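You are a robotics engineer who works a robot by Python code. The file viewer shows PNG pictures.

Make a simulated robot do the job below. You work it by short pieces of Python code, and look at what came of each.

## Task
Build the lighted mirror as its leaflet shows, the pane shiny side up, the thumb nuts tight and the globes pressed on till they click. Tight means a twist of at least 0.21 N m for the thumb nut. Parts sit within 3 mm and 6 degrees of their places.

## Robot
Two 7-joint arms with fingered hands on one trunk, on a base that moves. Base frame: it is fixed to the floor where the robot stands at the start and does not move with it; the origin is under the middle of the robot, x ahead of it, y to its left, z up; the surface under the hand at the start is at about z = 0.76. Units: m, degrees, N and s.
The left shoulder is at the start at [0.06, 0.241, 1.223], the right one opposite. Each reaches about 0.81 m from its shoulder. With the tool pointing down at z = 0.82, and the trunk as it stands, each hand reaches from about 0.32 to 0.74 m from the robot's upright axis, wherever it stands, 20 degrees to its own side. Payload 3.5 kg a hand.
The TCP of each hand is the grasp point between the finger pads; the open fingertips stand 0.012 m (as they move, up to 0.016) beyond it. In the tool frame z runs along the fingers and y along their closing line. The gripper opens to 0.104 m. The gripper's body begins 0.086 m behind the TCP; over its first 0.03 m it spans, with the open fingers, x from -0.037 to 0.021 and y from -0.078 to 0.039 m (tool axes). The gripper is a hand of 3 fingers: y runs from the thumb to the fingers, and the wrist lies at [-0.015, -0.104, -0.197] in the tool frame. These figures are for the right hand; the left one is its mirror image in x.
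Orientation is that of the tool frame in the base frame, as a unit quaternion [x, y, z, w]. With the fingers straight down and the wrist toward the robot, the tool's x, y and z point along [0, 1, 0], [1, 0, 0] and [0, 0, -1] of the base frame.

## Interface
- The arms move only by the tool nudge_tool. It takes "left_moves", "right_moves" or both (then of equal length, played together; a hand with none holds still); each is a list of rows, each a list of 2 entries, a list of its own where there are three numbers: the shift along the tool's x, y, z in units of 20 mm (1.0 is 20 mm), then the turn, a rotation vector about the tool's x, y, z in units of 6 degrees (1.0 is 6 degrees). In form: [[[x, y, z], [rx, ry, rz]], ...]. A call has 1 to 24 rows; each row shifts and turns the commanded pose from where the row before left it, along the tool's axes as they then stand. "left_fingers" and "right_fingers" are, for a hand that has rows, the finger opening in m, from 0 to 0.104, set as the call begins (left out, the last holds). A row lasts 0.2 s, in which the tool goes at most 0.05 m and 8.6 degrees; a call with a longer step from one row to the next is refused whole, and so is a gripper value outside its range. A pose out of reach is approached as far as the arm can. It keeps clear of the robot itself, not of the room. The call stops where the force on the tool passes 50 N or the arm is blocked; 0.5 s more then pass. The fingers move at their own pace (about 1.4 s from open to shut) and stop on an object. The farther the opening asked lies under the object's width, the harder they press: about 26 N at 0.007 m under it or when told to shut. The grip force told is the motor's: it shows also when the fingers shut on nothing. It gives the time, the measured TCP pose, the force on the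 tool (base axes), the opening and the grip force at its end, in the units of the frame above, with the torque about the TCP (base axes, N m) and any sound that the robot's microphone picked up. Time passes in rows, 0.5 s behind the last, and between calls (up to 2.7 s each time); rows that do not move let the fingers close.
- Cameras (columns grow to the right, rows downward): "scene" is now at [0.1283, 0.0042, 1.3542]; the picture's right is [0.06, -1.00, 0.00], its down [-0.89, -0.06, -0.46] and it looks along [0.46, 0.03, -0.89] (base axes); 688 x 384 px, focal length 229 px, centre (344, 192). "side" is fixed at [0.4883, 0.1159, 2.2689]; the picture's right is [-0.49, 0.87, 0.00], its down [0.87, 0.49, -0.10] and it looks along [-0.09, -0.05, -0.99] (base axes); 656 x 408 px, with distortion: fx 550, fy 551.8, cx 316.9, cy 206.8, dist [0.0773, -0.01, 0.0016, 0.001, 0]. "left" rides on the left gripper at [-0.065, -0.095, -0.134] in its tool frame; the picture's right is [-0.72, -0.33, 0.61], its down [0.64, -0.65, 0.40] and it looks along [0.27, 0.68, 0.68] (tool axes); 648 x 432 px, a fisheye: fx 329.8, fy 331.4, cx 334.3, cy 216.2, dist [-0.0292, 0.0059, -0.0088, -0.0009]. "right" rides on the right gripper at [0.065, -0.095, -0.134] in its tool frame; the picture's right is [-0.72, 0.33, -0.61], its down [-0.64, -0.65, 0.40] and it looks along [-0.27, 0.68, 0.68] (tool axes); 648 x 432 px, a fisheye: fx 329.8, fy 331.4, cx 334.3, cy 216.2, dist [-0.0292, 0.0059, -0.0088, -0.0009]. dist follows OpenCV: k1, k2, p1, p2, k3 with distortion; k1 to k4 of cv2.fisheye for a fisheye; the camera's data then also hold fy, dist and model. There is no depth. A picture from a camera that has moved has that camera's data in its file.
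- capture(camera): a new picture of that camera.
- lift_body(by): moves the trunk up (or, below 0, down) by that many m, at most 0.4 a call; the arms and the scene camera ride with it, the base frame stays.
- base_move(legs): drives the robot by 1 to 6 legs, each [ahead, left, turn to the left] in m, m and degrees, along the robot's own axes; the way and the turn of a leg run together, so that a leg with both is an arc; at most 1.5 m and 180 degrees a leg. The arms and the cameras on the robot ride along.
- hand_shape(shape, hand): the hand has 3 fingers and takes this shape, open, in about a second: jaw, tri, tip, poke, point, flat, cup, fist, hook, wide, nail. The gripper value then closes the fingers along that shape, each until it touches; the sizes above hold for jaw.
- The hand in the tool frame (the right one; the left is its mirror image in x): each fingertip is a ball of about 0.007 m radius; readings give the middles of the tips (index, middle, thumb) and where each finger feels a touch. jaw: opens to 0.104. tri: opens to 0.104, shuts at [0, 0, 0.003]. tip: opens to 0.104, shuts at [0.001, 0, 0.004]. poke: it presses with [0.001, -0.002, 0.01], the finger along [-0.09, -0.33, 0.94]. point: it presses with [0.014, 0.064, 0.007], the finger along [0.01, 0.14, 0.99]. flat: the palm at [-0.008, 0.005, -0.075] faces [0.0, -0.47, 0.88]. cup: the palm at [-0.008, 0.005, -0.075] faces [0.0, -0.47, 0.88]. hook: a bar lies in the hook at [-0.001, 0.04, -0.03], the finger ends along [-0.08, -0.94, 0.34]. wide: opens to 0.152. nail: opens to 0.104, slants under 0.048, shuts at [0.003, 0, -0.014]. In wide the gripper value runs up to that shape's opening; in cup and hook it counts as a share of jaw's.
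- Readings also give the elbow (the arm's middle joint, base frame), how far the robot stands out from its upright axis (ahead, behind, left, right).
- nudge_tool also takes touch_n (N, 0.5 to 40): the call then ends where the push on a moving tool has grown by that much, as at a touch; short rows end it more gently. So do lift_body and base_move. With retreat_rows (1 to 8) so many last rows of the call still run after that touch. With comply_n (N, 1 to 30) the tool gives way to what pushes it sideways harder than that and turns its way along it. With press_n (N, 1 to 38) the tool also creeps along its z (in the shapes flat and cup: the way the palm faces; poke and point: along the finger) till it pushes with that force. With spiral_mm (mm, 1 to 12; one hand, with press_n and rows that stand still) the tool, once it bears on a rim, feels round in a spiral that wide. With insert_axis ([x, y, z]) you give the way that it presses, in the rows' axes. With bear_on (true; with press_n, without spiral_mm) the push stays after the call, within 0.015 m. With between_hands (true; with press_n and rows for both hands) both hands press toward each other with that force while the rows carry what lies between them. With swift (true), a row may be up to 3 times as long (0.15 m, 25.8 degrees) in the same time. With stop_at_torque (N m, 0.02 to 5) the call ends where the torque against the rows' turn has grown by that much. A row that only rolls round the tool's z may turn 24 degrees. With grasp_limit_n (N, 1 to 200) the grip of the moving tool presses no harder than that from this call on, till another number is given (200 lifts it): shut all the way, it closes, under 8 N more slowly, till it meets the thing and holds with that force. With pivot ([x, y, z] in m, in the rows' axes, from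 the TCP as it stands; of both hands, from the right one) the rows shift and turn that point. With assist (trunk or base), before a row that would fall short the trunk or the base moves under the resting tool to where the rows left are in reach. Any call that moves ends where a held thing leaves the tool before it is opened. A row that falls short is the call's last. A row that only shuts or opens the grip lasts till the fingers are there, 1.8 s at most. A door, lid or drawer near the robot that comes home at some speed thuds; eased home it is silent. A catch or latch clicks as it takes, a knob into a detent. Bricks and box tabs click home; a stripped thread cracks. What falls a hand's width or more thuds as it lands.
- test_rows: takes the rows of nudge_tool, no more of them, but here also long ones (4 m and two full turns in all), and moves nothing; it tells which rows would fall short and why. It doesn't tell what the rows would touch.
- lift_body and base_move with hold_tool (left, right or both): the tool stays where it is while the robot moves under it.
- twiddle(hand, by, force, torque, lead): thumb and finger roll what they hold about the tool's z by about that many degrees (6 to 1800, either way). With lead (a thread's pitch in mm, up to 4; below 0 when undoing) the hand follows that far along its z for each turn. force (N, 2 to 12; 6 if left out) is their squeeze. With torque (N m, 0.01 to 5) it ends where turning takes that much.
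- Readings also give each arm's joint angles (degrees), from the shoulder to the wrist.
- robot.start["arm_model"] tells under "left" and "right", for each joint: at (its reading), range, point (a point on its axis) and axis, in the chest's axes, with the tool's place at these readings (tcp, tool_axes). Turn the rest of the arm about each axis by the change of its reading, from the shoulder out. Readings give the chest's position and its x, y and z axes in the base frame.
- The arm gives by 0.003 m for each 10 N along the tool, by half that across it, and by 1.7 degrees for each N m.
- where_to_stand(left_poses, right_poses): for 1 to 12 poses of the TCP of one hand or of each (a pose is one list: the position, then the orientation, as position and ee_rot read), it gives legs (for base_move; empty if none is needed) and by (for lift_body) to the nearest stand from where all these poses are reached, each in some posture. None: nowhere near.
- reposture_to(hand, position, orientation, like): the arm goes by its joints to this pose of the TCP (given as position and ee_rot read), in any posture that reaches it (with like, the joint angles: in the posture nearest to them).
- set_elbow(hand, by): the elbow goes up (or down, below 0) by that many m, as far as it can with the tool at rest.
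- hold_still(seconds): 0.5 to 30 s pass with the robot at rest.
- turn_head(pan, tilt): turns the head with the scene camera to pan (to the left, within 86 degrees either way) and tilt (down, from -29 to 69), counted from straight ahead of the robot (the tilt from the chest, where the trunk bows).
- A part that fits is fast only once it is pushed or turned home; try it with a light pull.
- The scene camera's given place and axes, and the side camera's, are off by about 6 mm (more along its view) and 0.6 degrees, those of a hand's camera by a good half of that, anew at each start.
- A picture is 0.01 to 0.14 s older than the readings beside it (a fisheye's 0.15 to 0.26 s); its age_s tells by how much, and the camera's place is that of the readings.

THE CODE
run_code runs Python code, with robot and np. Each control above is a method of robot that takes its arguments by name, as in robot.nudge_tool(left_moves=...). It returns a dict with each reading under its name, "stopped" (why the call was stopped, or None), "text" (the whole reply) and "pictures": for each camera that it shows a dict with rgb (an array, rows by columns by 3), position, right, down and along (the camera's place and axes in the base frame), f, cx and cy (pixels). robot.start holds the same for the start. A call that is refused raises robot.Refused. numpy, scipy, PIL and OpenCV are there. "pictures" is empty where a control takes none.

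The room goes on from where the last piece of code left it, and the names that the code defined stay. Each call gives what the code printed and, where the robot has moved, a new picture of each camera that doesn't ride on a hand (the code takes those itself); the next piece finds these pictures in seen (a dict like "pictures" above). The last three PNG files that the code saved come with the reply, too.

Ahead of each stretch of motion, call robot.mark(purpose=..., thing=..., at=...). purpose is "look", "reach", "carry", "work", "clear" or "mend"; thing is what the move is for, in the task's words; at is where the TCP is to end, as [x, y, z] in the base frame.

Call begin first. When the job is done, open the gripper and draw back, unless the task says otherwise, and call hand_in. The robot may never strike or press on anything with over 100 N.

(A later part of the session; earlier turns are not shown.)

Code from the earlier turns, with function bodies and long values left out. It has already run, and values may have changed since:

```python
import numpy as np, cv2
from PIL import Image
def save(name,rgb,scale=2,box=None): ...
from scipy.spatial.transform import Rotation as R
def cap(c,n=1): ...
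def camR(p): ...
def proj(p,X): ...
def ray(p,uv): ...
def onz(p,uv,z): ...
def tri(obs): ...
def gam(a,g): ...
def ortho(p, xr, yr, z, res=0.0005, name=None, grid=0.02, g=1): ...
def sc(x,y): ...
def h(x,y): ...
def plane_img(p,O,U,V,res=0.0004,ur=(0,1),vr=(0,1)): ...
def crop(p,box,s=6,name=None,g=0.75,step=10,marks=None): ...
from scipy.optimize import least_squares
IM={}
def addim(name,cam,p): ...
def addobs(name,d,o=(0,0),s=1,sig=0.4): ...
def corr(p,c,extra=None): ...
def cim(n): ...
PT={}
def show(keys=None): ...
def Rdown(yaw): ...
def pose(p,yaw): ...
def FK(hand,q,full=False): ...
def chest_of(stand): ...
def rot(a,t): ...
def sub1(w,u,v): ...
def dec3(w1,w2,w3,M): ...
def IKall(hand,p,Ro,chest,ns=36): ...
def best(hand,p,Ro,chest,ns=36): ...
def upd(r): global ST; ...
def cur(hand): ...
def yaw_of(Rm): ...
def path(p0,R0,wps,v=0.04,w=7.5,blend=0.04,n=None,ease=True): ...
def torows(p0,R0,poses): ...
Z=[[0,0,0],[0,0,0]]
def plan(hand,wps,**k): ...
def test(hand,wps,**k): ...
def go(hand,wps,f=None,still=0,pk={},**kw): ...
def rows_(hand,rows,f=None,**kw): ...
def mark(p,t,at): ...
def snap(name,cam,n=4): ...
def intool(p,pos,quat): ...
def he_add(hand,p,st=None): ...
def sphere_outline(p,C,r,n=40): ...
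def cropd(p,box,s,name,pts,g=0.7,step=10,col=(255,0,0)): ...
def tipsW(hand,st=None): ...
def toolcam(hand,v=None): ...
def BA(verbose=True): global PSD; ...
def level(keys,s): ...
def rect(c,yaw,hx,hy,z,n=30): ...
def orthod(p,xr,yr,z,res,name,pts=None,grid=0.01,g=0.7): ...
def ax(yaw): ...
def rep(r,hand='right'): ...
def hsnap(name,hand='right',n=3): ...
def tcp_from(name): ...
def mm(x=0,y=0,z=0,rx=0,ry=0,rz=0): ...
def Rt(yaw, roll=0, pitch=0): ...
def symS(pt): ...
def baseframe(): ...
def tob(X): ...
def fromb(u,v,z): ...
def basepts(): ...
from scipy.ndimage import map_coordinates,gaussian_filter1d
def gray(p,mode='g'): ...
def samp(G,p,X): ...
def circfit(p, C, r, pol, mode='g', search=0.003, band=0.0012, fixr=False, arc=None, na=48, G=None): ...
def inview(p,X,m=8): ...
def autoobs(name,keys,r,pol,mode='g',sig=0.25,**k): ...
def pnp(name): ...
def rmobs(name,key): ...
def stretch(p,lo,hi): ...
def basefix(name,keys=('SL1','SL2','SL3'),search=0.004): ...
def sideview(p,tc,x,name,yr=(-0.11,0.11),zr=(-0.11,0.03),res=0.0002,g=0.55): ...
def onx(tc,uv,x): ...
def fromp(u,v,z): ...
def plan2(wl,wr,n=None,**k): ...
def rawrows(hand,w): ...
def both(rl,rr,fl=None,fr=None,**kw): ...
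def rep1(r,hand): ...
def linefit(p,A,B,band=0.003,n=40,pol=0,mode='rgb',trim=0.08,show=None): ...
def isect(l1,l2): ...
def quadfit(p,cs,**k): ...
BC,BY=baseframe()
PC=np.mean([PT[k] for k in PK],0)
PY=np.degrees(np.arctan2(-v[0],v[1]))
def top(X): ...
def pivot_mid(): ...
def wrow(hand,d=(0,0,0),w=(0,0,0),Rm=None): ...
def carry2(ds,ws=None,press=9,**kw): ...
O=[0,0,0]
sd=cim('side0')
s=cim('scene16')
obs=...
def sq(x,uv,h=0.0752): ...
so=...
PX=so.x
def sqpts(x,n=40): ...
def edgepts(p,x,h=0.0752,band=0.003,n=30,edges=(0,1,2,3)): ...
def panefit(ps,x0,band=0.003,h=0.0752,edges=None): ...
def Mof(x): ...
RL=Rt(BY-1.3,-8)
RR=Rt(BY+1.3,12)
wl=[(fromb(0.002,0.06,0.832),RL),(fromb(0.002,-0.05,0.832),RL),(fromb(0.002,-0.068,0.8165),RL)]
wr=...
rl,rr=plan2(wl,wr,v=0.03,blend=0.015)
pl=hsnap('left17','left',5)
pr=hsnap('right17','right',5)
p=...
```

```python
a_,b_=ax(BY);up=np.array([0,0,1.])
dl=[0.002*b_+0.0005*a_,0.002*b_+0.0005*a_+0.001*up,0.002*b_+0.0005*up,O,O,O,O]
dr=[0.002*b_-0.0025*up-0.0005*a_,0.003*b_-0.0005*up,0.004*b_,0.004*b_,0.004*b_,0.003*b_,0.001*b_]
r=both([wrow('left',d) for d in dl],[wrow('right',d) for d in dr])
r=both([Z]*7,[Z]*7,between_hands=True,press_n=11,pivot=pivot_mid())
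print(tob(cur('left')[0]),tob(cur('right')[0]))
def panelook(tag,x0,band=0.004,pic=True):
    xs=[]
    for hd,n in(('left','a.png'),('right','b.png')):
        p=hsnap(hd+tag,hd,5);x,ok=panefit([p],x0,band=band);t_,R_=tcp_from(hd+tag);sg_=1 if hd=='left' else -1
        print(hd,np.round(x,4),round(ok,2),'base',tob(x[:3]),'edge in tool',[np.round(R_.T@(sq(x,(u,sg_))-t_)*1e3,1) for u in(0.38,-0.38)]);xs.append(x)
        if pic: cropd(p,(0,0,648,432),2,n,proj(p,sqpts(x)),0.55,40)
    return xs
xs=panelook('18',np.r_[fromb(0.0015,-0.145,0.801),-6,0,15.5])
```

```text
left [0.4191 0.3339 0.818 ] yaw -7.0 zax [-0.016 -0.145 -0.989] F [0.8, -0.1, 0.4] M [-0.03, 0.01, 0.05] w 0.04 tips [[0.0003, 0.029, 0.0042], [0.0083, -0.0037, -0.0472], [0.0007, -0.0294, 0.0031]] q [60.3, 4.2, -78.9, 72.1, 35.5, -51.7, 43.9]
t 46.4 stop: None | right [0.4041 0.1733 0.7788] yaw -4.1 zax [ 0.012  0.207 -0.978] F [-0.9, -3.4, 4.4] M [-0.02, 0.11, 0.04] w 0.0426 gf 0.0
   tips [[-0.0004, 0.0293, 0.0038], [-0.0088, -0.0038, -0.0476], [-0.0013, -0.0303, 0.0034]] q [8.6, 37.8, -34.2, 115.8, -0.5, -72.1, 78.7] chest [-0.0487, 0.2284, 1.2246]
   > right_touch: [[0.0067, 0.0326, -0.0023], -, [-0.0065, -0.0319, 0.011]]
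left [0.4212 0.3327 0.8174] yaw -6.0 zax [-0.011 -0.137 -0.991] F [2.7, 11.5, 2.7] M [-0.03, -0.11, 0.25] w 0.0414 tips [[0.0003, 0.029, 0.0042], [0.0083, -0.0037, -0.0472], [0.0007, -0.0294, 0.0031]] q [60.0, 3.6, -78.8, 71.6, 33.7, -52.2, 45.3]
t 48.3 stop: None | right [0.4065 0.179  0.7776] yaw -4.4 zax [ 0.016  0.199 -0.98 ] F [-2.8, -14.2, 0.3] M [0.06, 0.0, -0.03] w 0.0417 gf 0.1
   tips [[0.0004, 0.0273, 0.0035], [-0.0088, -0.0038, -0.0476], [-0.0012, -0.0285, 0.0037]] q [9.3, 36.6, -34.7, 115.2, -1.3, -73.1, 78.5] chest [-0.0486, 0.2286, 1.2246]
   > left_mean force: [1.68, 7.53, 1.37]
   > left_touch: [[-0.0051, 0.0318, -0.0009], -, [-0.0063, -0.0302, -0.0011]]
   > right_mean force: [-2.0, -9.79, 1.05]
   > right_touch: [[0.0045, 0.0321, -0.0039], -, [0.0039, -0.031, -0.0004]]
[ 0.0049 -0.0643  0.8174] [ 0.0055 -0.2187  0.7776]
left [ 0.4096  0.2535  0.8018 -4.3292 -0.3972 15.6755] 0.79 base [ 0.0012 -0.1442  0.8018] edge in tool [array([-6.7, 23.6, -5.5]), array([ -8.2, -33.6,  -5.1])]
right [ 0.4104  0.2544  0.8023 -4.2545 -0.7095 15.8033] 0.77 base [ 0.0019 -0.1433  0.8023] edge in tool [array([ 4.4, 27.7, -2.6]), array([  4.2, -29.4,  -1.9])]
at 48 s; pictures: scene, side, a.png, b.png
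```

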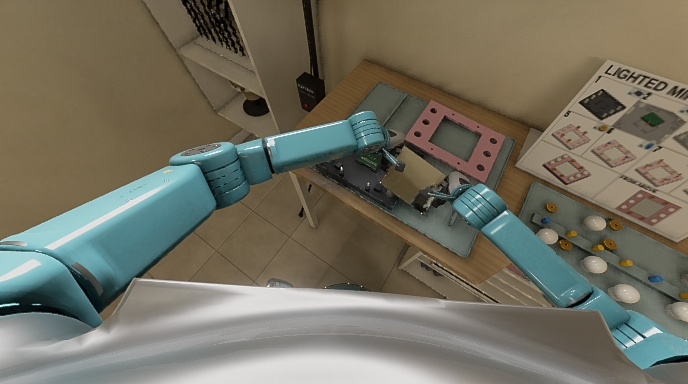

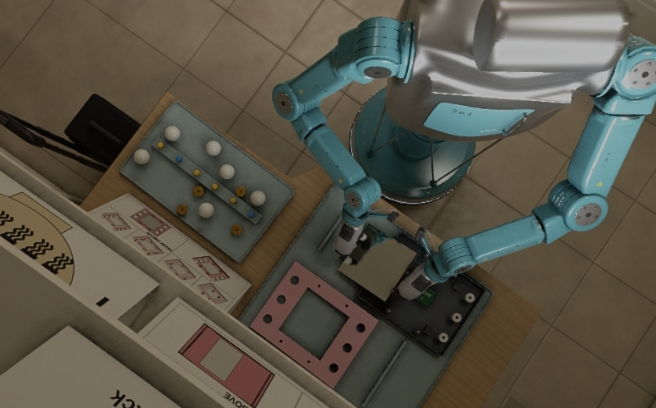

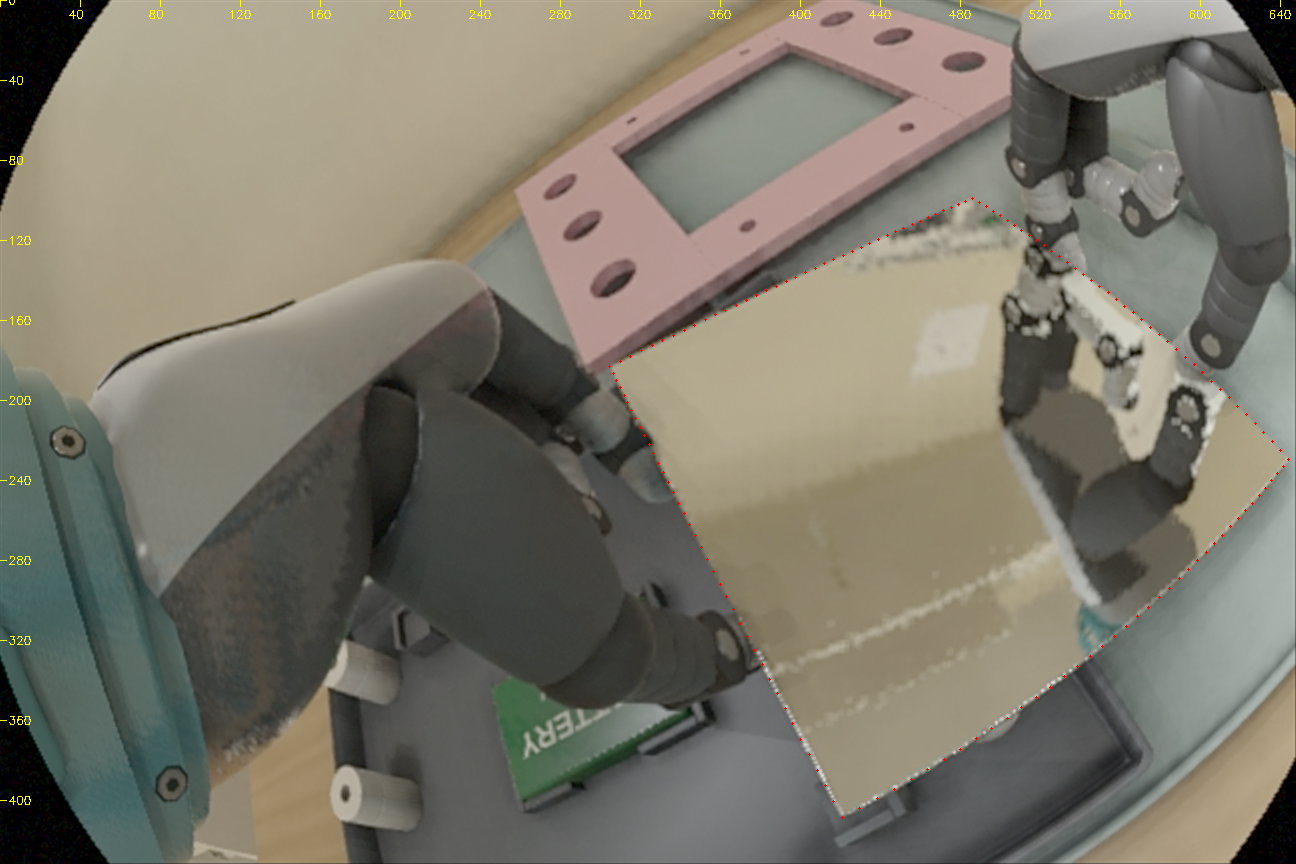

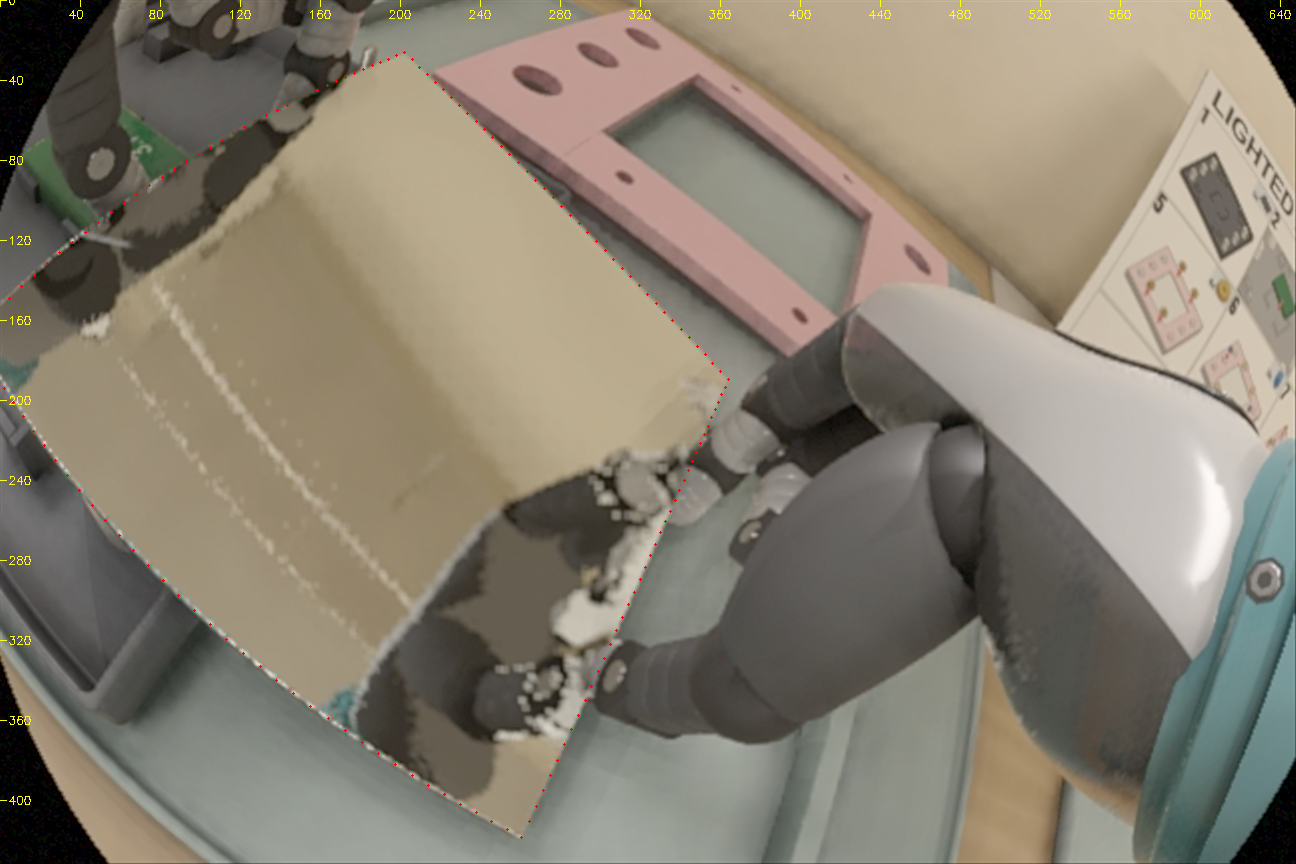

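```python
mark('carry','pane',fromb(0,-0.081,0.79))
n=15;w=np.array([min(1,(i+1)/3,(n-i)/3) for i in range(n)]);s=np.r_[0,np.cumsum(w)/w.sum()]
th=np.radians(15.7)*(1-s);zl=0.013*np.minimum(1,s*2);zr=zl+0.1505*(np.sin(th[0])-np.sin(th));vr=-0.1505*(np.cos(th)-np.cos(th[0]))
rl=[wrow('left',up*(zl[i+1]-zl[i]),(0,0,0.8/n)) for i in range(n)]
rr=[wrow('right',up*(zr[i+1]-zr[i])+b_*(vr[i+1]-vr[i])) for i in range(n)]
r=both(rl+[Z],rr+[Z],between_hands=True,press_n=12)
print(tob(cur('left')[0]),tob(cur('right')[0]))
xs=panelook('19',np.r_[fromb(0.0015,-0.146,0.835),-4.3,0,0],band=0.005)
```

```text
left [0.4204 0.3327 0.8277] yaw -5.4 zax [-0.008 -0.134 -0.991] F [3.3, 11.3, -1.9] M [-0.03, 0.01, 0.16] w 0.0389 tips [[-0.0007, 0.0281, 0.0044], [0.0083, -0.0037, -0.0472], [0.0007, -0.0294, 0.0031]] q [60.5, 4.1, -78.2, 73.9, 33.4, -54.6, 46.3]
t 52.0 stop: None | right [0.4053 0.1729 0.8311] yaw -4.2 zax [ 0.013  0.202 -0.979] F [-2.8, -11.2, -1.8] M [-0.03, 0.03, 0.09] w 0.0416 gf 0.1
   tips [[0.0004, 0.0273, 0.0035], [-0.0088, -0.0038, -0.0476], [-0.0001, -0.0293, 0.0031]] q [10.9, 39.3, -31.2, 124.4, 4.1, -81.8, 76.1] chest [-0.0482, 0.2289, 1.2246]
   > left_touch: [[-0.0051, 0.0307, -0.0016], -, [-0.0065, -0.0303, -0.0007]]
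   > right_touch: [[0.0052, 0.0298, 0.0021], -, [0.0045, -0.0306, 0.0004]]
[ 0.0041 -0.0644  0.8277] [ 0.0049 -0.2249  0.8311]
left [ 0.4083  0.2519  0.8337 -4.2595 -0.031  -0.361 ] 0.75 base [ 0.0001 -0.146   0.8337] edge in tool [array([-5.8, 23.3, -4.1]), array([ -7. , -33.8,  -4.1])]
right [ 0.4098  0.254   0.8341 -4.2529  0.1475 -0.5938] 0.79 base [ 0.0014 -0.1438  0.8341] edge in tool [array([ 6.1, 27.2, -2. ]), array([  6.1, -29.9,  -2.1])]
at 52 s; pictures: scene, side, a.png, b.png
```

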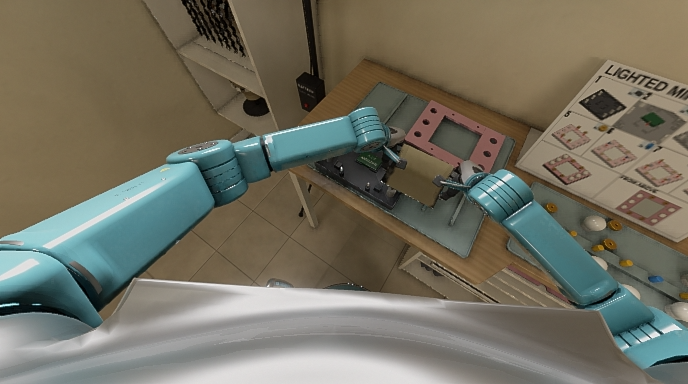

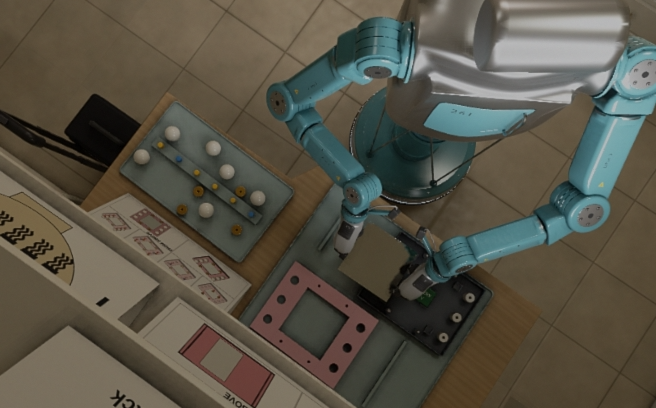

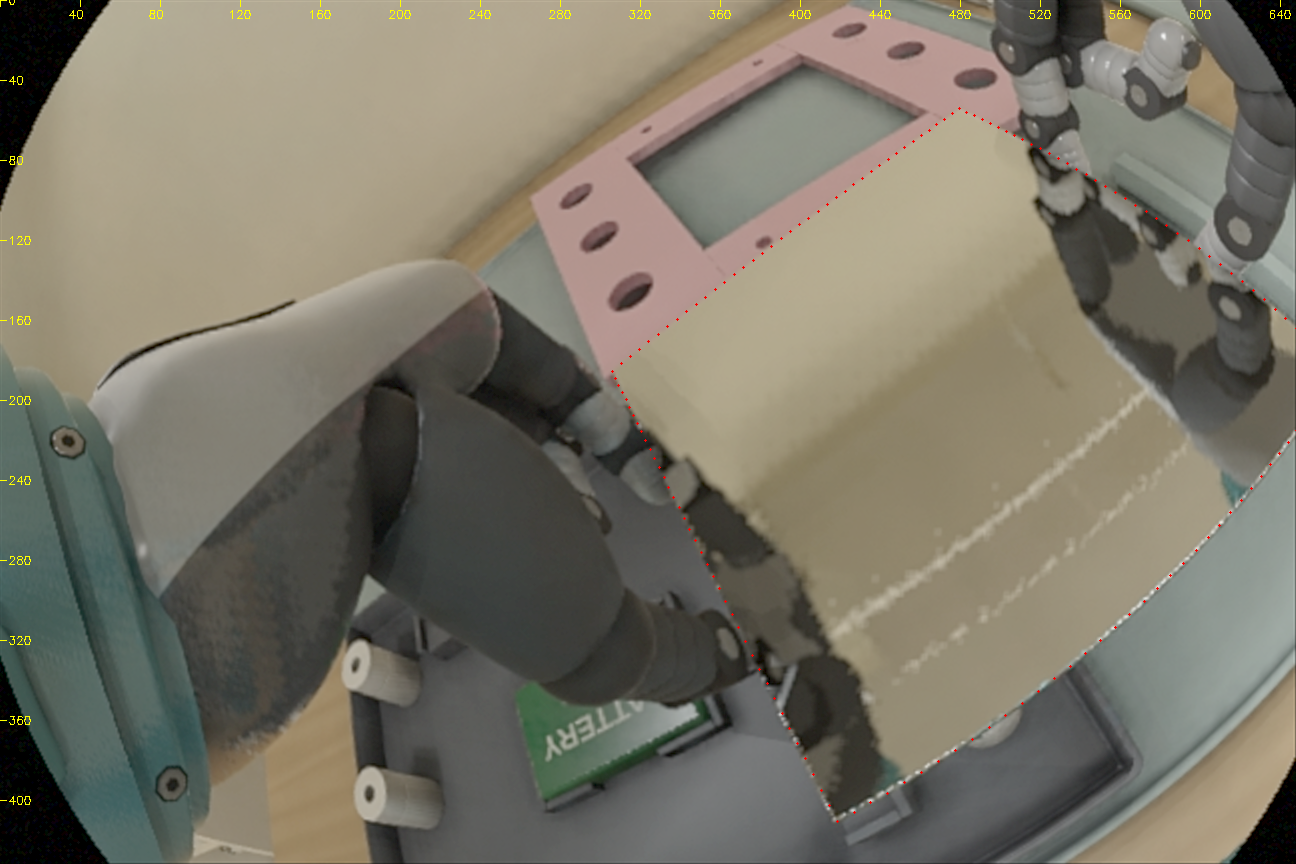

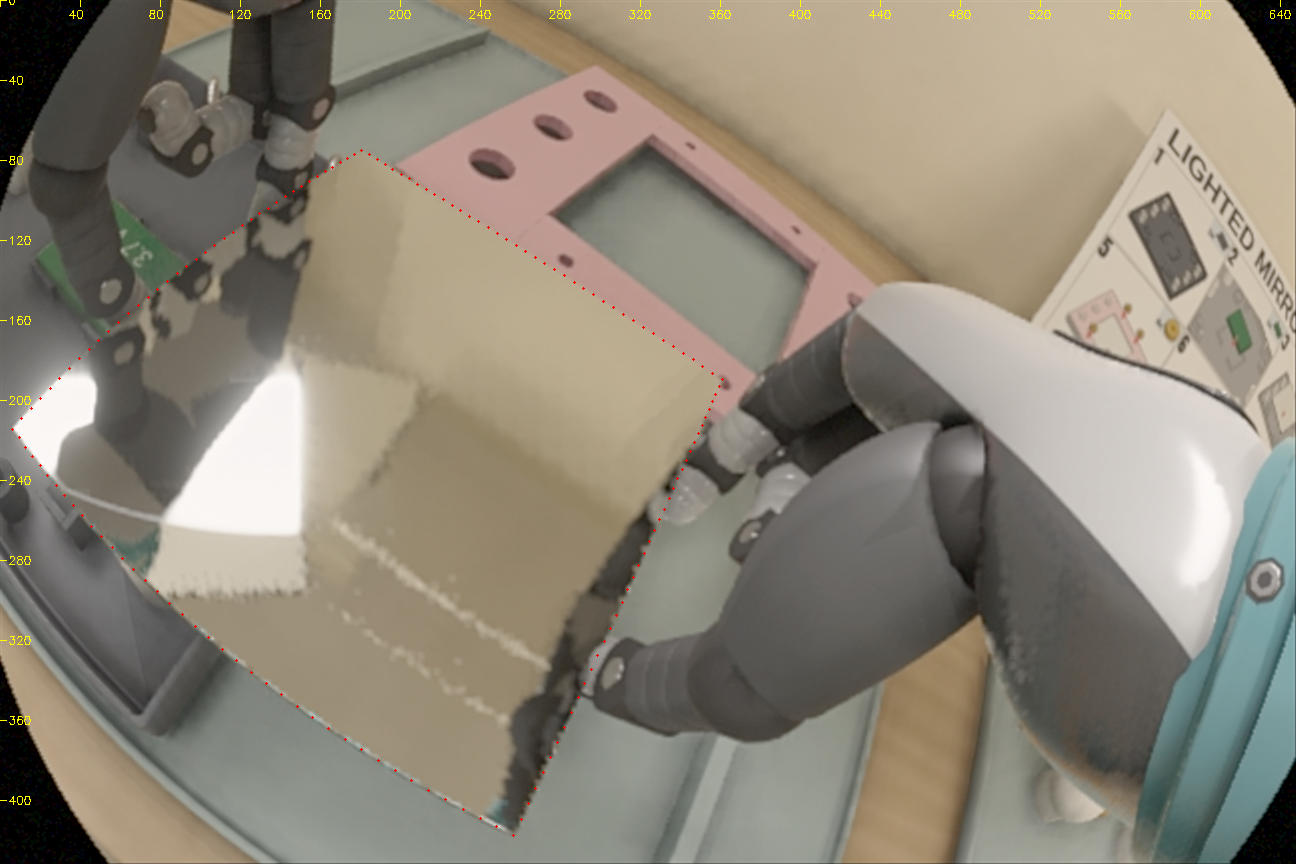

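```python
def carry3(D,dyaw=0,n=10,press=12,still=1,extraL=(0,0,0),extraR=(0,0,0),ramp=2,**kw):
    w=np.array([min(1,(i+1)/ramp,(n-i)/ramp) for i in range(n)]);w=w/w.sum()
    pl,Rl=cur('left');pr,Rr_=cur('right');mid=(pl+pr)/2
    Q=R.from_euler('z',dyaw,degrees=True).as_matrix()
    dl=np.array(D)+Q@(pl-mid)-(pl-mid)+extraL;dr=np.array(D)+Q@(pr-mid)-(pr-mid)+extraR
    rl=[];rr=[]
    for x in w:
        rl.append(wrow('left',dl*x,(0,0,dyaw*x),Rl));rr.append(wrow('right',dr*x,(0,0,dyaw*x),Rr_))
        q=R.from_euler('z',dyaw*x,degrees=True).as_matrix();Rl=q@Rl;Rr_=q@Rr_
    r=both(rl+[Z]*still,rr+[Z]*still,between_hands=True,press_n=press,**kw)
    print(tob(cur('left')[0]),tob(cur('right')[0]));return r
r=carry3(0.06*b_,-0.7,n=11,still=0,extraL=0.0005*a_+0.0005*up)
```

```text
left [0.4285 0.3923 0.8294] yaw -6.1 zax [-0.014 -0.136 -0.991] F [1.8, 10.1, -0.2] M [-0.03, -0.04, 0.05] w 0.0428 tips [[-0.0001, 0.0271, 0.0041], [0.0083, -0.0037, -0.0472], [0.0007, -0.0294, 0.0031]] q [61.8, 10.3, -76.2, 73.2, 40.6, -50.9, 37.8]
t 54.7 stop: None | right [0.4092 0.2307 0.8333] yaw -4.8 zax [ 0.017  0.202 -0.979] F [-2.5, -10.8, -1.1] M [-0.02, 0.0, 0.11] w 0.0413 gf 0.0
   tips [[0.0004, 0.0273, 0.0035], [-0.0088, -0.0038, -0.0476], [-0.0001, -0.0293, 0.0031]] q [18.5, 28.7, -36.5, 118.0, -1.0, -86.8, 74.9] chest [-0.0482, 0.2288, 1.2246]
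   > left_touch: [[-0.0054, 0.0307, -0.0022], -, [-0.0062, -0.0302, -0.0008]]
   > right_touch: [[0.0044, 0.0295, 0.0003], -, [0.0067, -0.0298, 0.0006]]
[ 0.0063 -0.0043  0.8294] [ 0.0031 -0.167   0.8333]
at 55 s; pictures: scene, side
```

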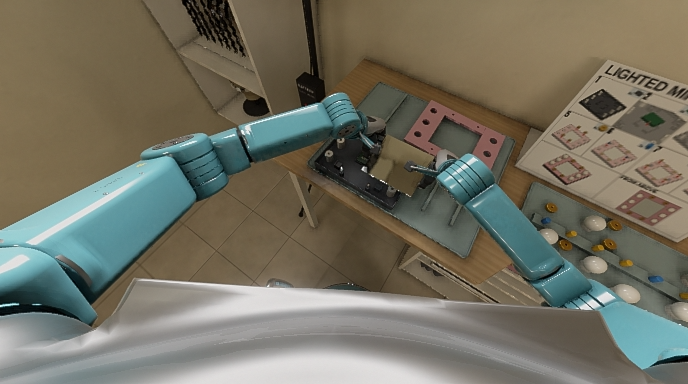

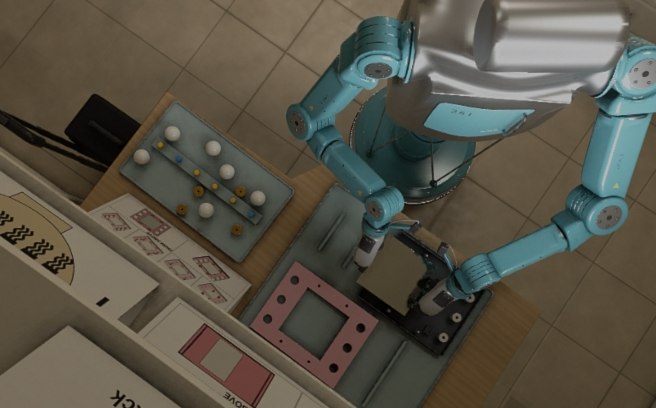

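```python
r=carry3(0.0855*b_-0.001*a_,-0.7,n=15,still=1)
xs=panelook('20',np.r_[fromb(0.0,0,0.836),-5.7,0,0],band=0.005)
```

```text
left [0.4364 0.4764 0.828 ] yaw -7.0 zax [-0.017 -0.132 -0.991] F [1.9, 10.4, -0.5] M [0.0, -0.01, 0.08] w 0.043 tips [[-0.0001, 0.0271, 0.0041], [0.0083, -0.0037, -0.0472], [0.0007, -0.0294, 0.0031]] q [63.7, 16.8, -73.5, 67.5, 53.5, -45.8, 21.4]
t 58.4 stop: None | right [0.4153 0.3161 0.8337] yaw -5.6 zax [ 0.023  0.203 -0.979] F [-0.8, -10.5, -0.5] M [-0.03, 0.0, 0.03] w 0.0439 gf 0.0
   tips [[0.0004, 0.0273, 0.0035], [-0.0088, -0.0038, -0.0476], [0.0003, -0.0287, 0.0021]] q [27.5, 14.5, -41.9, 104.7, -7.3, -89.1, 75.3] chest [-0.0482, 0.2289, 1.2246]
   > left_touch: [[-0.0046, 0.0308, -0.0021], -, [-0.0054, -0.0305, -0.0013]]
   > right_touch: [[0.005, 0.0303, 0.0012], -, [0.0064, -0.0295, -0.0004]]
[0.0058 0.0802 0.828 ] [ 0.0007 -0.0814  0.8337]
left [ 0.4223  0.3966  0.835  -6.062   0.8303 -1.1627] 0.79 base [-0.0003 -0.0006  0.835 ] edge in tool [array([-5.8, 23.2, -4.5]), array([ -7. , -33.9,  -5.2])]
right [ 0.4238  0.3971  0.8352 -6.1945  0.7158 -1.1252] 0.72 base [0.0012 0.     0.8352] edge in tool [array([ 6.1, 27.4, -2.1]), array([  6.8, -29.7,  -2.8])]
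at 58 s; pictures: scene, side, a.png, b.png
```

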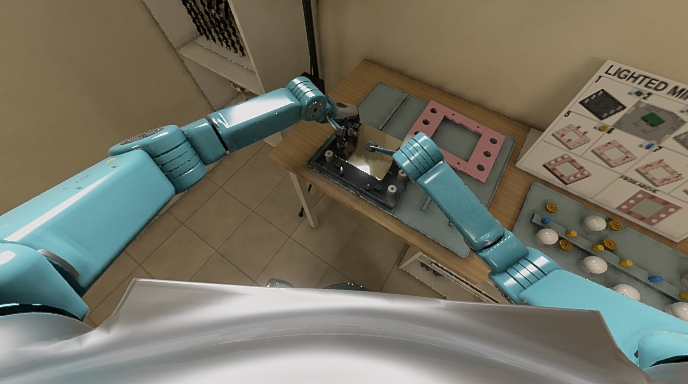

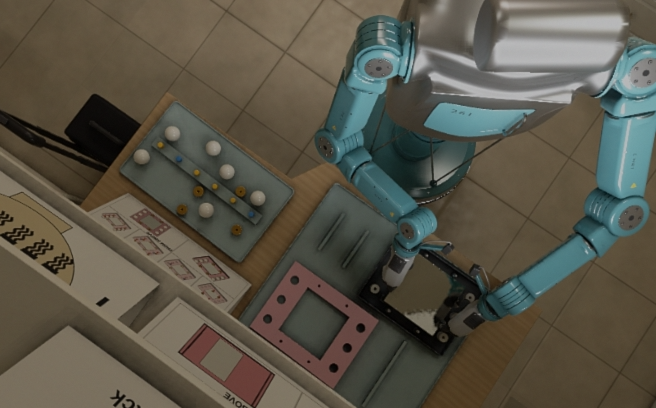

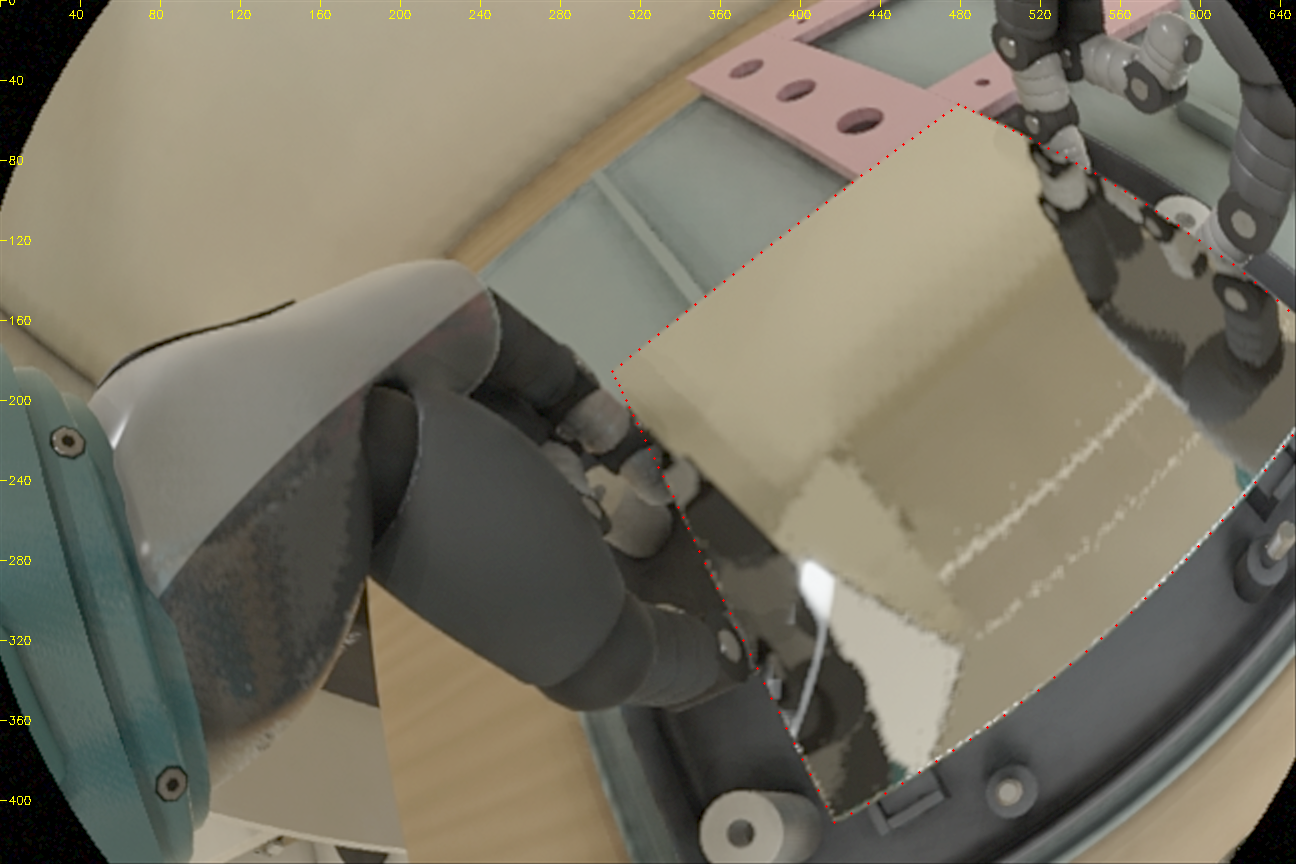

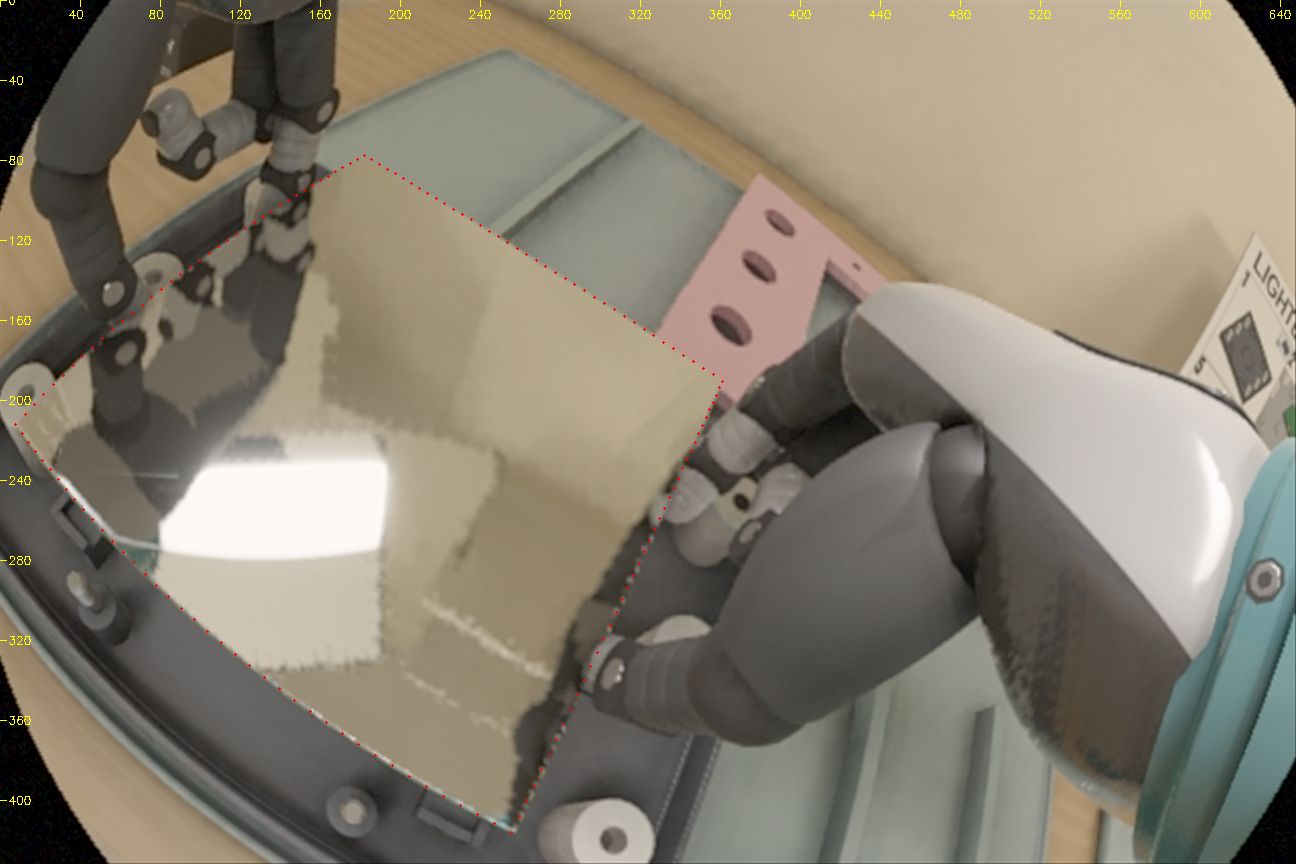

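```python
def carry4(D,wv=(0,0,0),n=10,press=12,still=1,extraL=(0,0,0),extraR=(0,0,0),ramp=2,**kw):
    w=np.array([min(1,(i+1)/ramp,(n-i)/ramp) for i in range(n)]);w=w/w.sum();wv=np.array(wv,float)
    pl,Rl=cur('left');pr,Rr_=cur('right');mid=(pl+pr)/2
    Q=R.from_rotvec(wv,degrees=True).as_matrix()
    dl=np.array(D)+Q@(pl-mid)-(pl-mid)+extraL;dr=np.array(D)+Q@(pr-mid)-(pr-mid)+extraR
    rl=[];rr=[]
    for x in w:
        rl.append(wrow('left',dl*x,wv*x,Rl));rr.append(wrow('right',dr*x,wv*x,Rr_))
        q=R.from_rotvec(wv*x,degrees=True).as_matrix();Rl=q@Rl;Rr_=q@Rr_
    if press: kw.update(between_hands=True,press_n=press)
    r=both(rl+[Z]*still,rr+[Z]*still,**kw)
    print(tob(cur('left')[0]),tob(cur('right')[0]));return r
r=carry4(-0.0365*up-0.0004*a_+0.0003*b_,1.15*a_-0.8*b_+0.4*up,n=9,still=2)
xs=panelook('21',np.r_[fromb(0.0,0,0.7987),-5.7,0,0],band=0.004)
```

```text
left [0.4356 0.4766 0.7934] yaw -6.7 zax [-0.001 -0.113 -0.994] F [1.9, 11.7, -1.5] M [-0.01, -0.04, 0.14] w 0.0392 tips [[-0.0008, 0.0284, 0.0053], [0.0083, -0.0037, -0.0472], [0.0007, -0.0294, 0.0031]] q [60.7, 14.7, -74.3, 62.8, 50.2, -41.4, 20.9]
t 60.8 stop: None | right [0.417  0.3171 0.7943] yaw -5.3 zax [ 0.035  0.212 -0.977] F [-2.7, -11.8, -0.6] M [-0.01, -0.03, 0.02] w 0.0438 gf 0.0
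   tips [[0.0004, 0.0273, 0.0035], [-0.0088, -0.0038, -0.0476], [-0.0002, -0.0293, 0.0034]] q [24.8, 14.5, -42.9, 99.1, -10.2, -81.1, 77.9] chest [-0.0482, 0.2289, 1.2246]
   > left_mean force: [2.35, 11.61, -1.07]
   > left_touch: [[-0.0051, 0.0316, -0.002], -, [-0.0054, -0.0294, 0.0002]]
   > right_mean force: [-2.09, -11.59, -1.09]
   > right_touch: [[0.0059, 0.0284, 0.0011], -, [0.0069, -0.0292, 0.0002]]
[0.005  0.0803 0.7934] [ 0.0023 -0.0802  0.7943]
left [ 0.4229  0.3979  0.7984 -5.907  -0.4059 -0.1974] 0.81 base [0.0002 0.0008 0.7984] edge in tool [array([-5.5, 23.7, -3.9]), array([ -6.3, -33.5,  -4. ])]
right [ 0.4222  0.3979  0.7975 -5.8055 -0.3297 -0.255 ] 0.79 base [-0.0005  0.0007  0.7975] edge in tool [array([ 6.3, 26.5, -2.9]), array([  6.9, -30.6,  -3.3])]
at 61 s; pictures: scene, side, a.png, b.png
```

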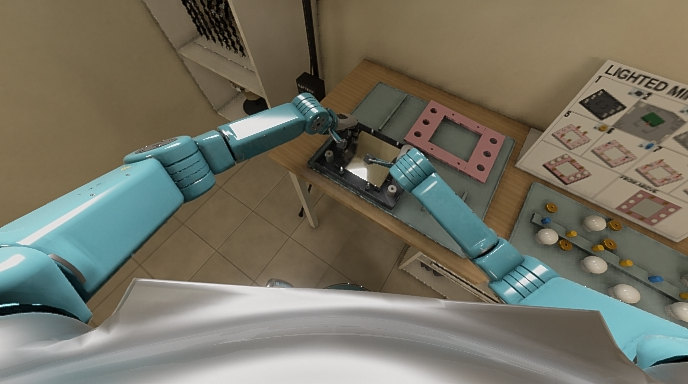

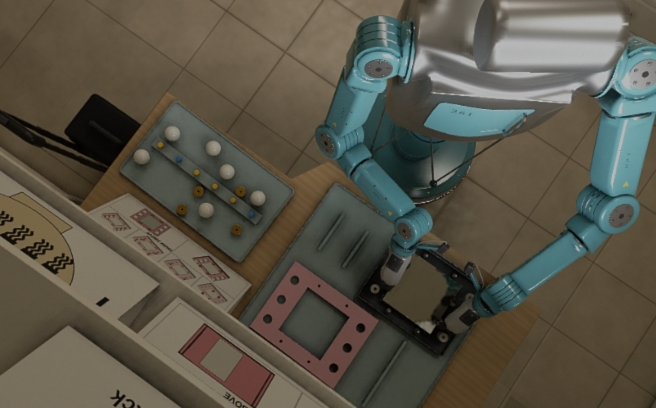

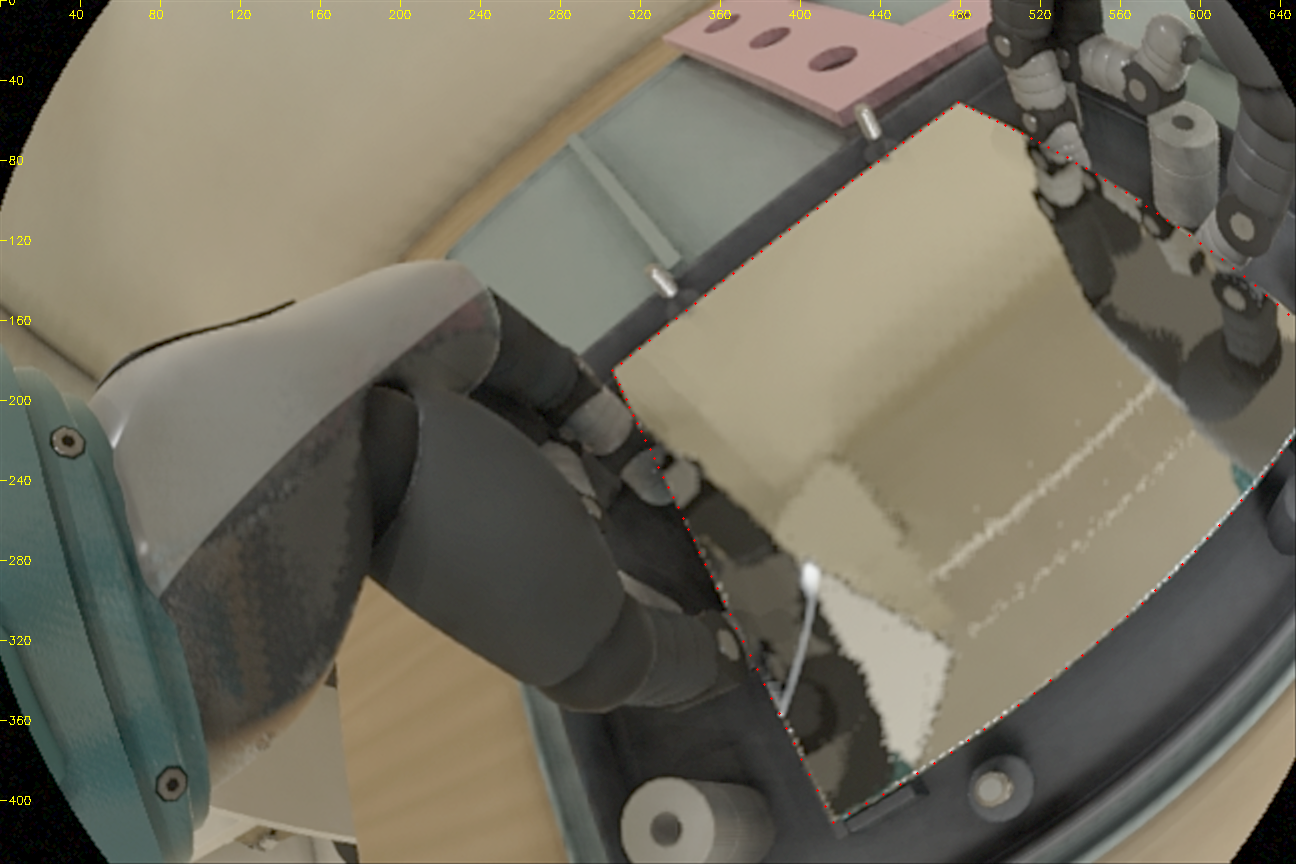

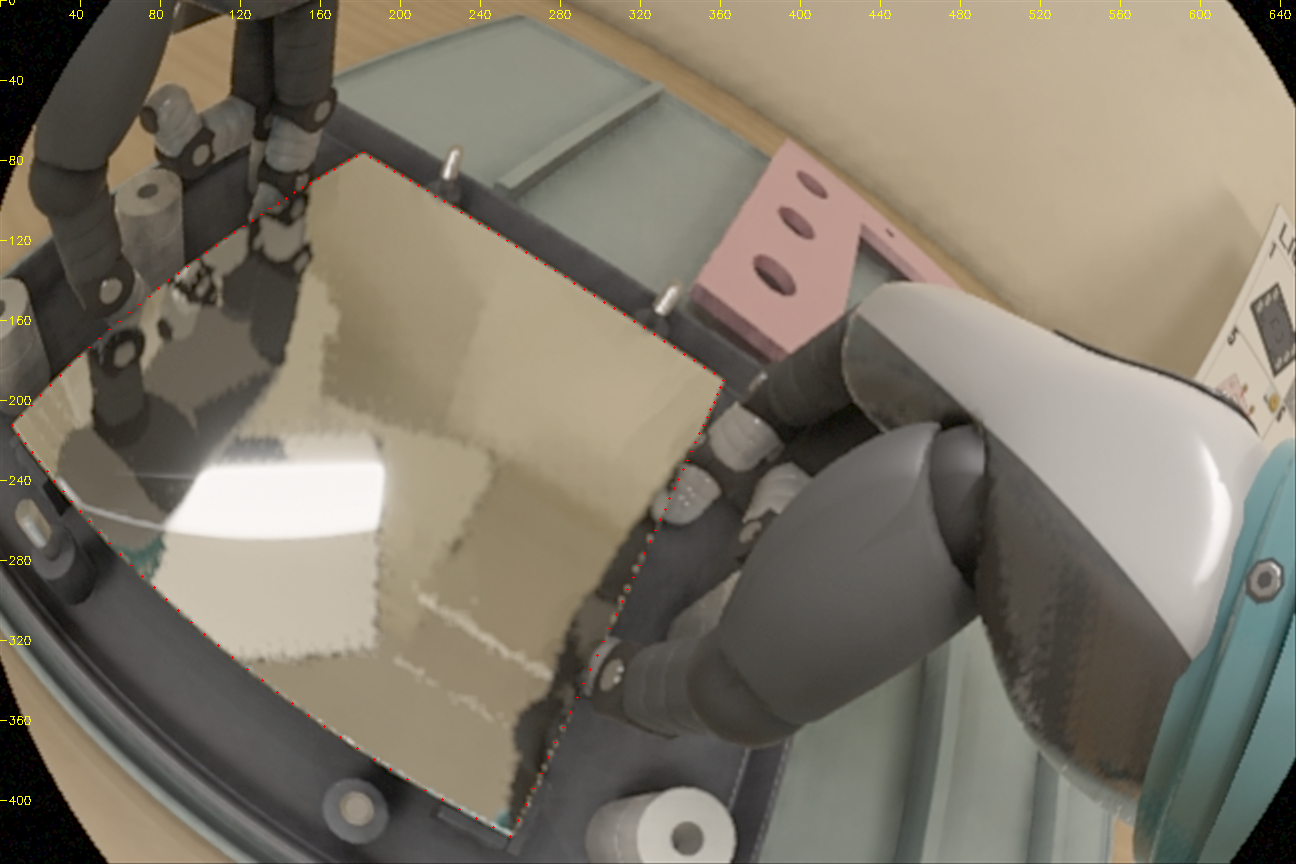

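```python
def refine2(tag,z):
    out=[]
    for hd,near,far,st in(('left','SL1','SR2','Tnl'),('right','SR1','SL2','Tnr')):
        n=hd+tag
        autoobs(n,[near,far],0.0037,1,search=0.003,sig=0.3)
        autoobs(n,[st],0.003,-1,search=0.002,sig=0.6,band=0.001)
        pnp(n);p=cim(n)
        x,ok=panefit([p],np.r_[fromb(0,0,z),-5.7,0,0]);print(hd,'pane',tob(x[:3]),np.round(x[3:]-[BY,0,0],2),ok);out.append(x)
    x,ok=panefit([cim('left'+tag),cim('right'+tag)],out[0]);print('both',tob(x[:3]),np.round(x[3:]-[BY,0,0],2),ok)
    fence=np.r_[rect(BC,BY,0.0755,0.0755,0.7917,150),rect(BC,BY,0.0785,0.0785,0.7917,150)]
    pl=stretch(cim('left'+tag),0,120);pr=stretch(cim('right'+tag),0,120)
    A=cropd(pl,(390,350,530,432),8,None,np.r_[proj(pl,fence),proj(pl,[PT['Tnl']])],0.6)
    B=cropd(pr,(150,350,290,432),8,None,np.r_[proj(pr,fence),proj(pr,[PT['Tnr']])],0.6)
    Image.fromarray(np.concatenate([A,B],0)).save('a.png')
    return x
x=refine2('21',0.798)
for n,nm in(('left21','b.png'),('right21','c.png')):
    p=cim(n);cropd(p,(300,20,470,170) if n[0]=='l' else (190,50,360,180),5,nm,proj(p,[PT[k] for k in PT if k[0] in 'ST']),0.6)
```

```text
SL1 d [0.87 0.04] r 3.85 res 0.06 ok 1.00
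SR2 d [0.93 0.5 ] r 3.67 res 0.05 ok 1.00
Tnl d [ 0.59 -0.24] r 2.90 res 0.14 ok 1.00
left21 corr [ 0.   0.7 -0.5] [ 0.06  0.15 -0.02] res [[0.1, 0.1], [0.1, -0.1], [-0.7, -0.3]]
left pane [-0.0008  0.0006  0.7985] [-0.31 -0.37 -0.33] 0.8144329896907216
SR1 d [0.16 0.54] r 3.78 res 0.06 ok 1.00
SL2 d [-0.93 -1.57] r 3.62 res 0.05 ok 1.00
Tnr d [ 0.16 -0.35] r 2.99 res 0.04 ok 1.00
right21 corr [ 0.3 -0.6 -1.2] [-0.03  0.04  0.04] res [[0.1, 0.1], [-0.0, -0.0], [-0.3, -0.4]]
right pane [-0.0008  0.0007  0.7989] [-0.19 -0.33 -0.27] 0.7767857142857143
both [-0.0008  0.0006  0.7988] [-0.18 -0.25 -0.2 ] 0.7772511848341233
at 61 s; pictures: a.png, b.png, c.png
```

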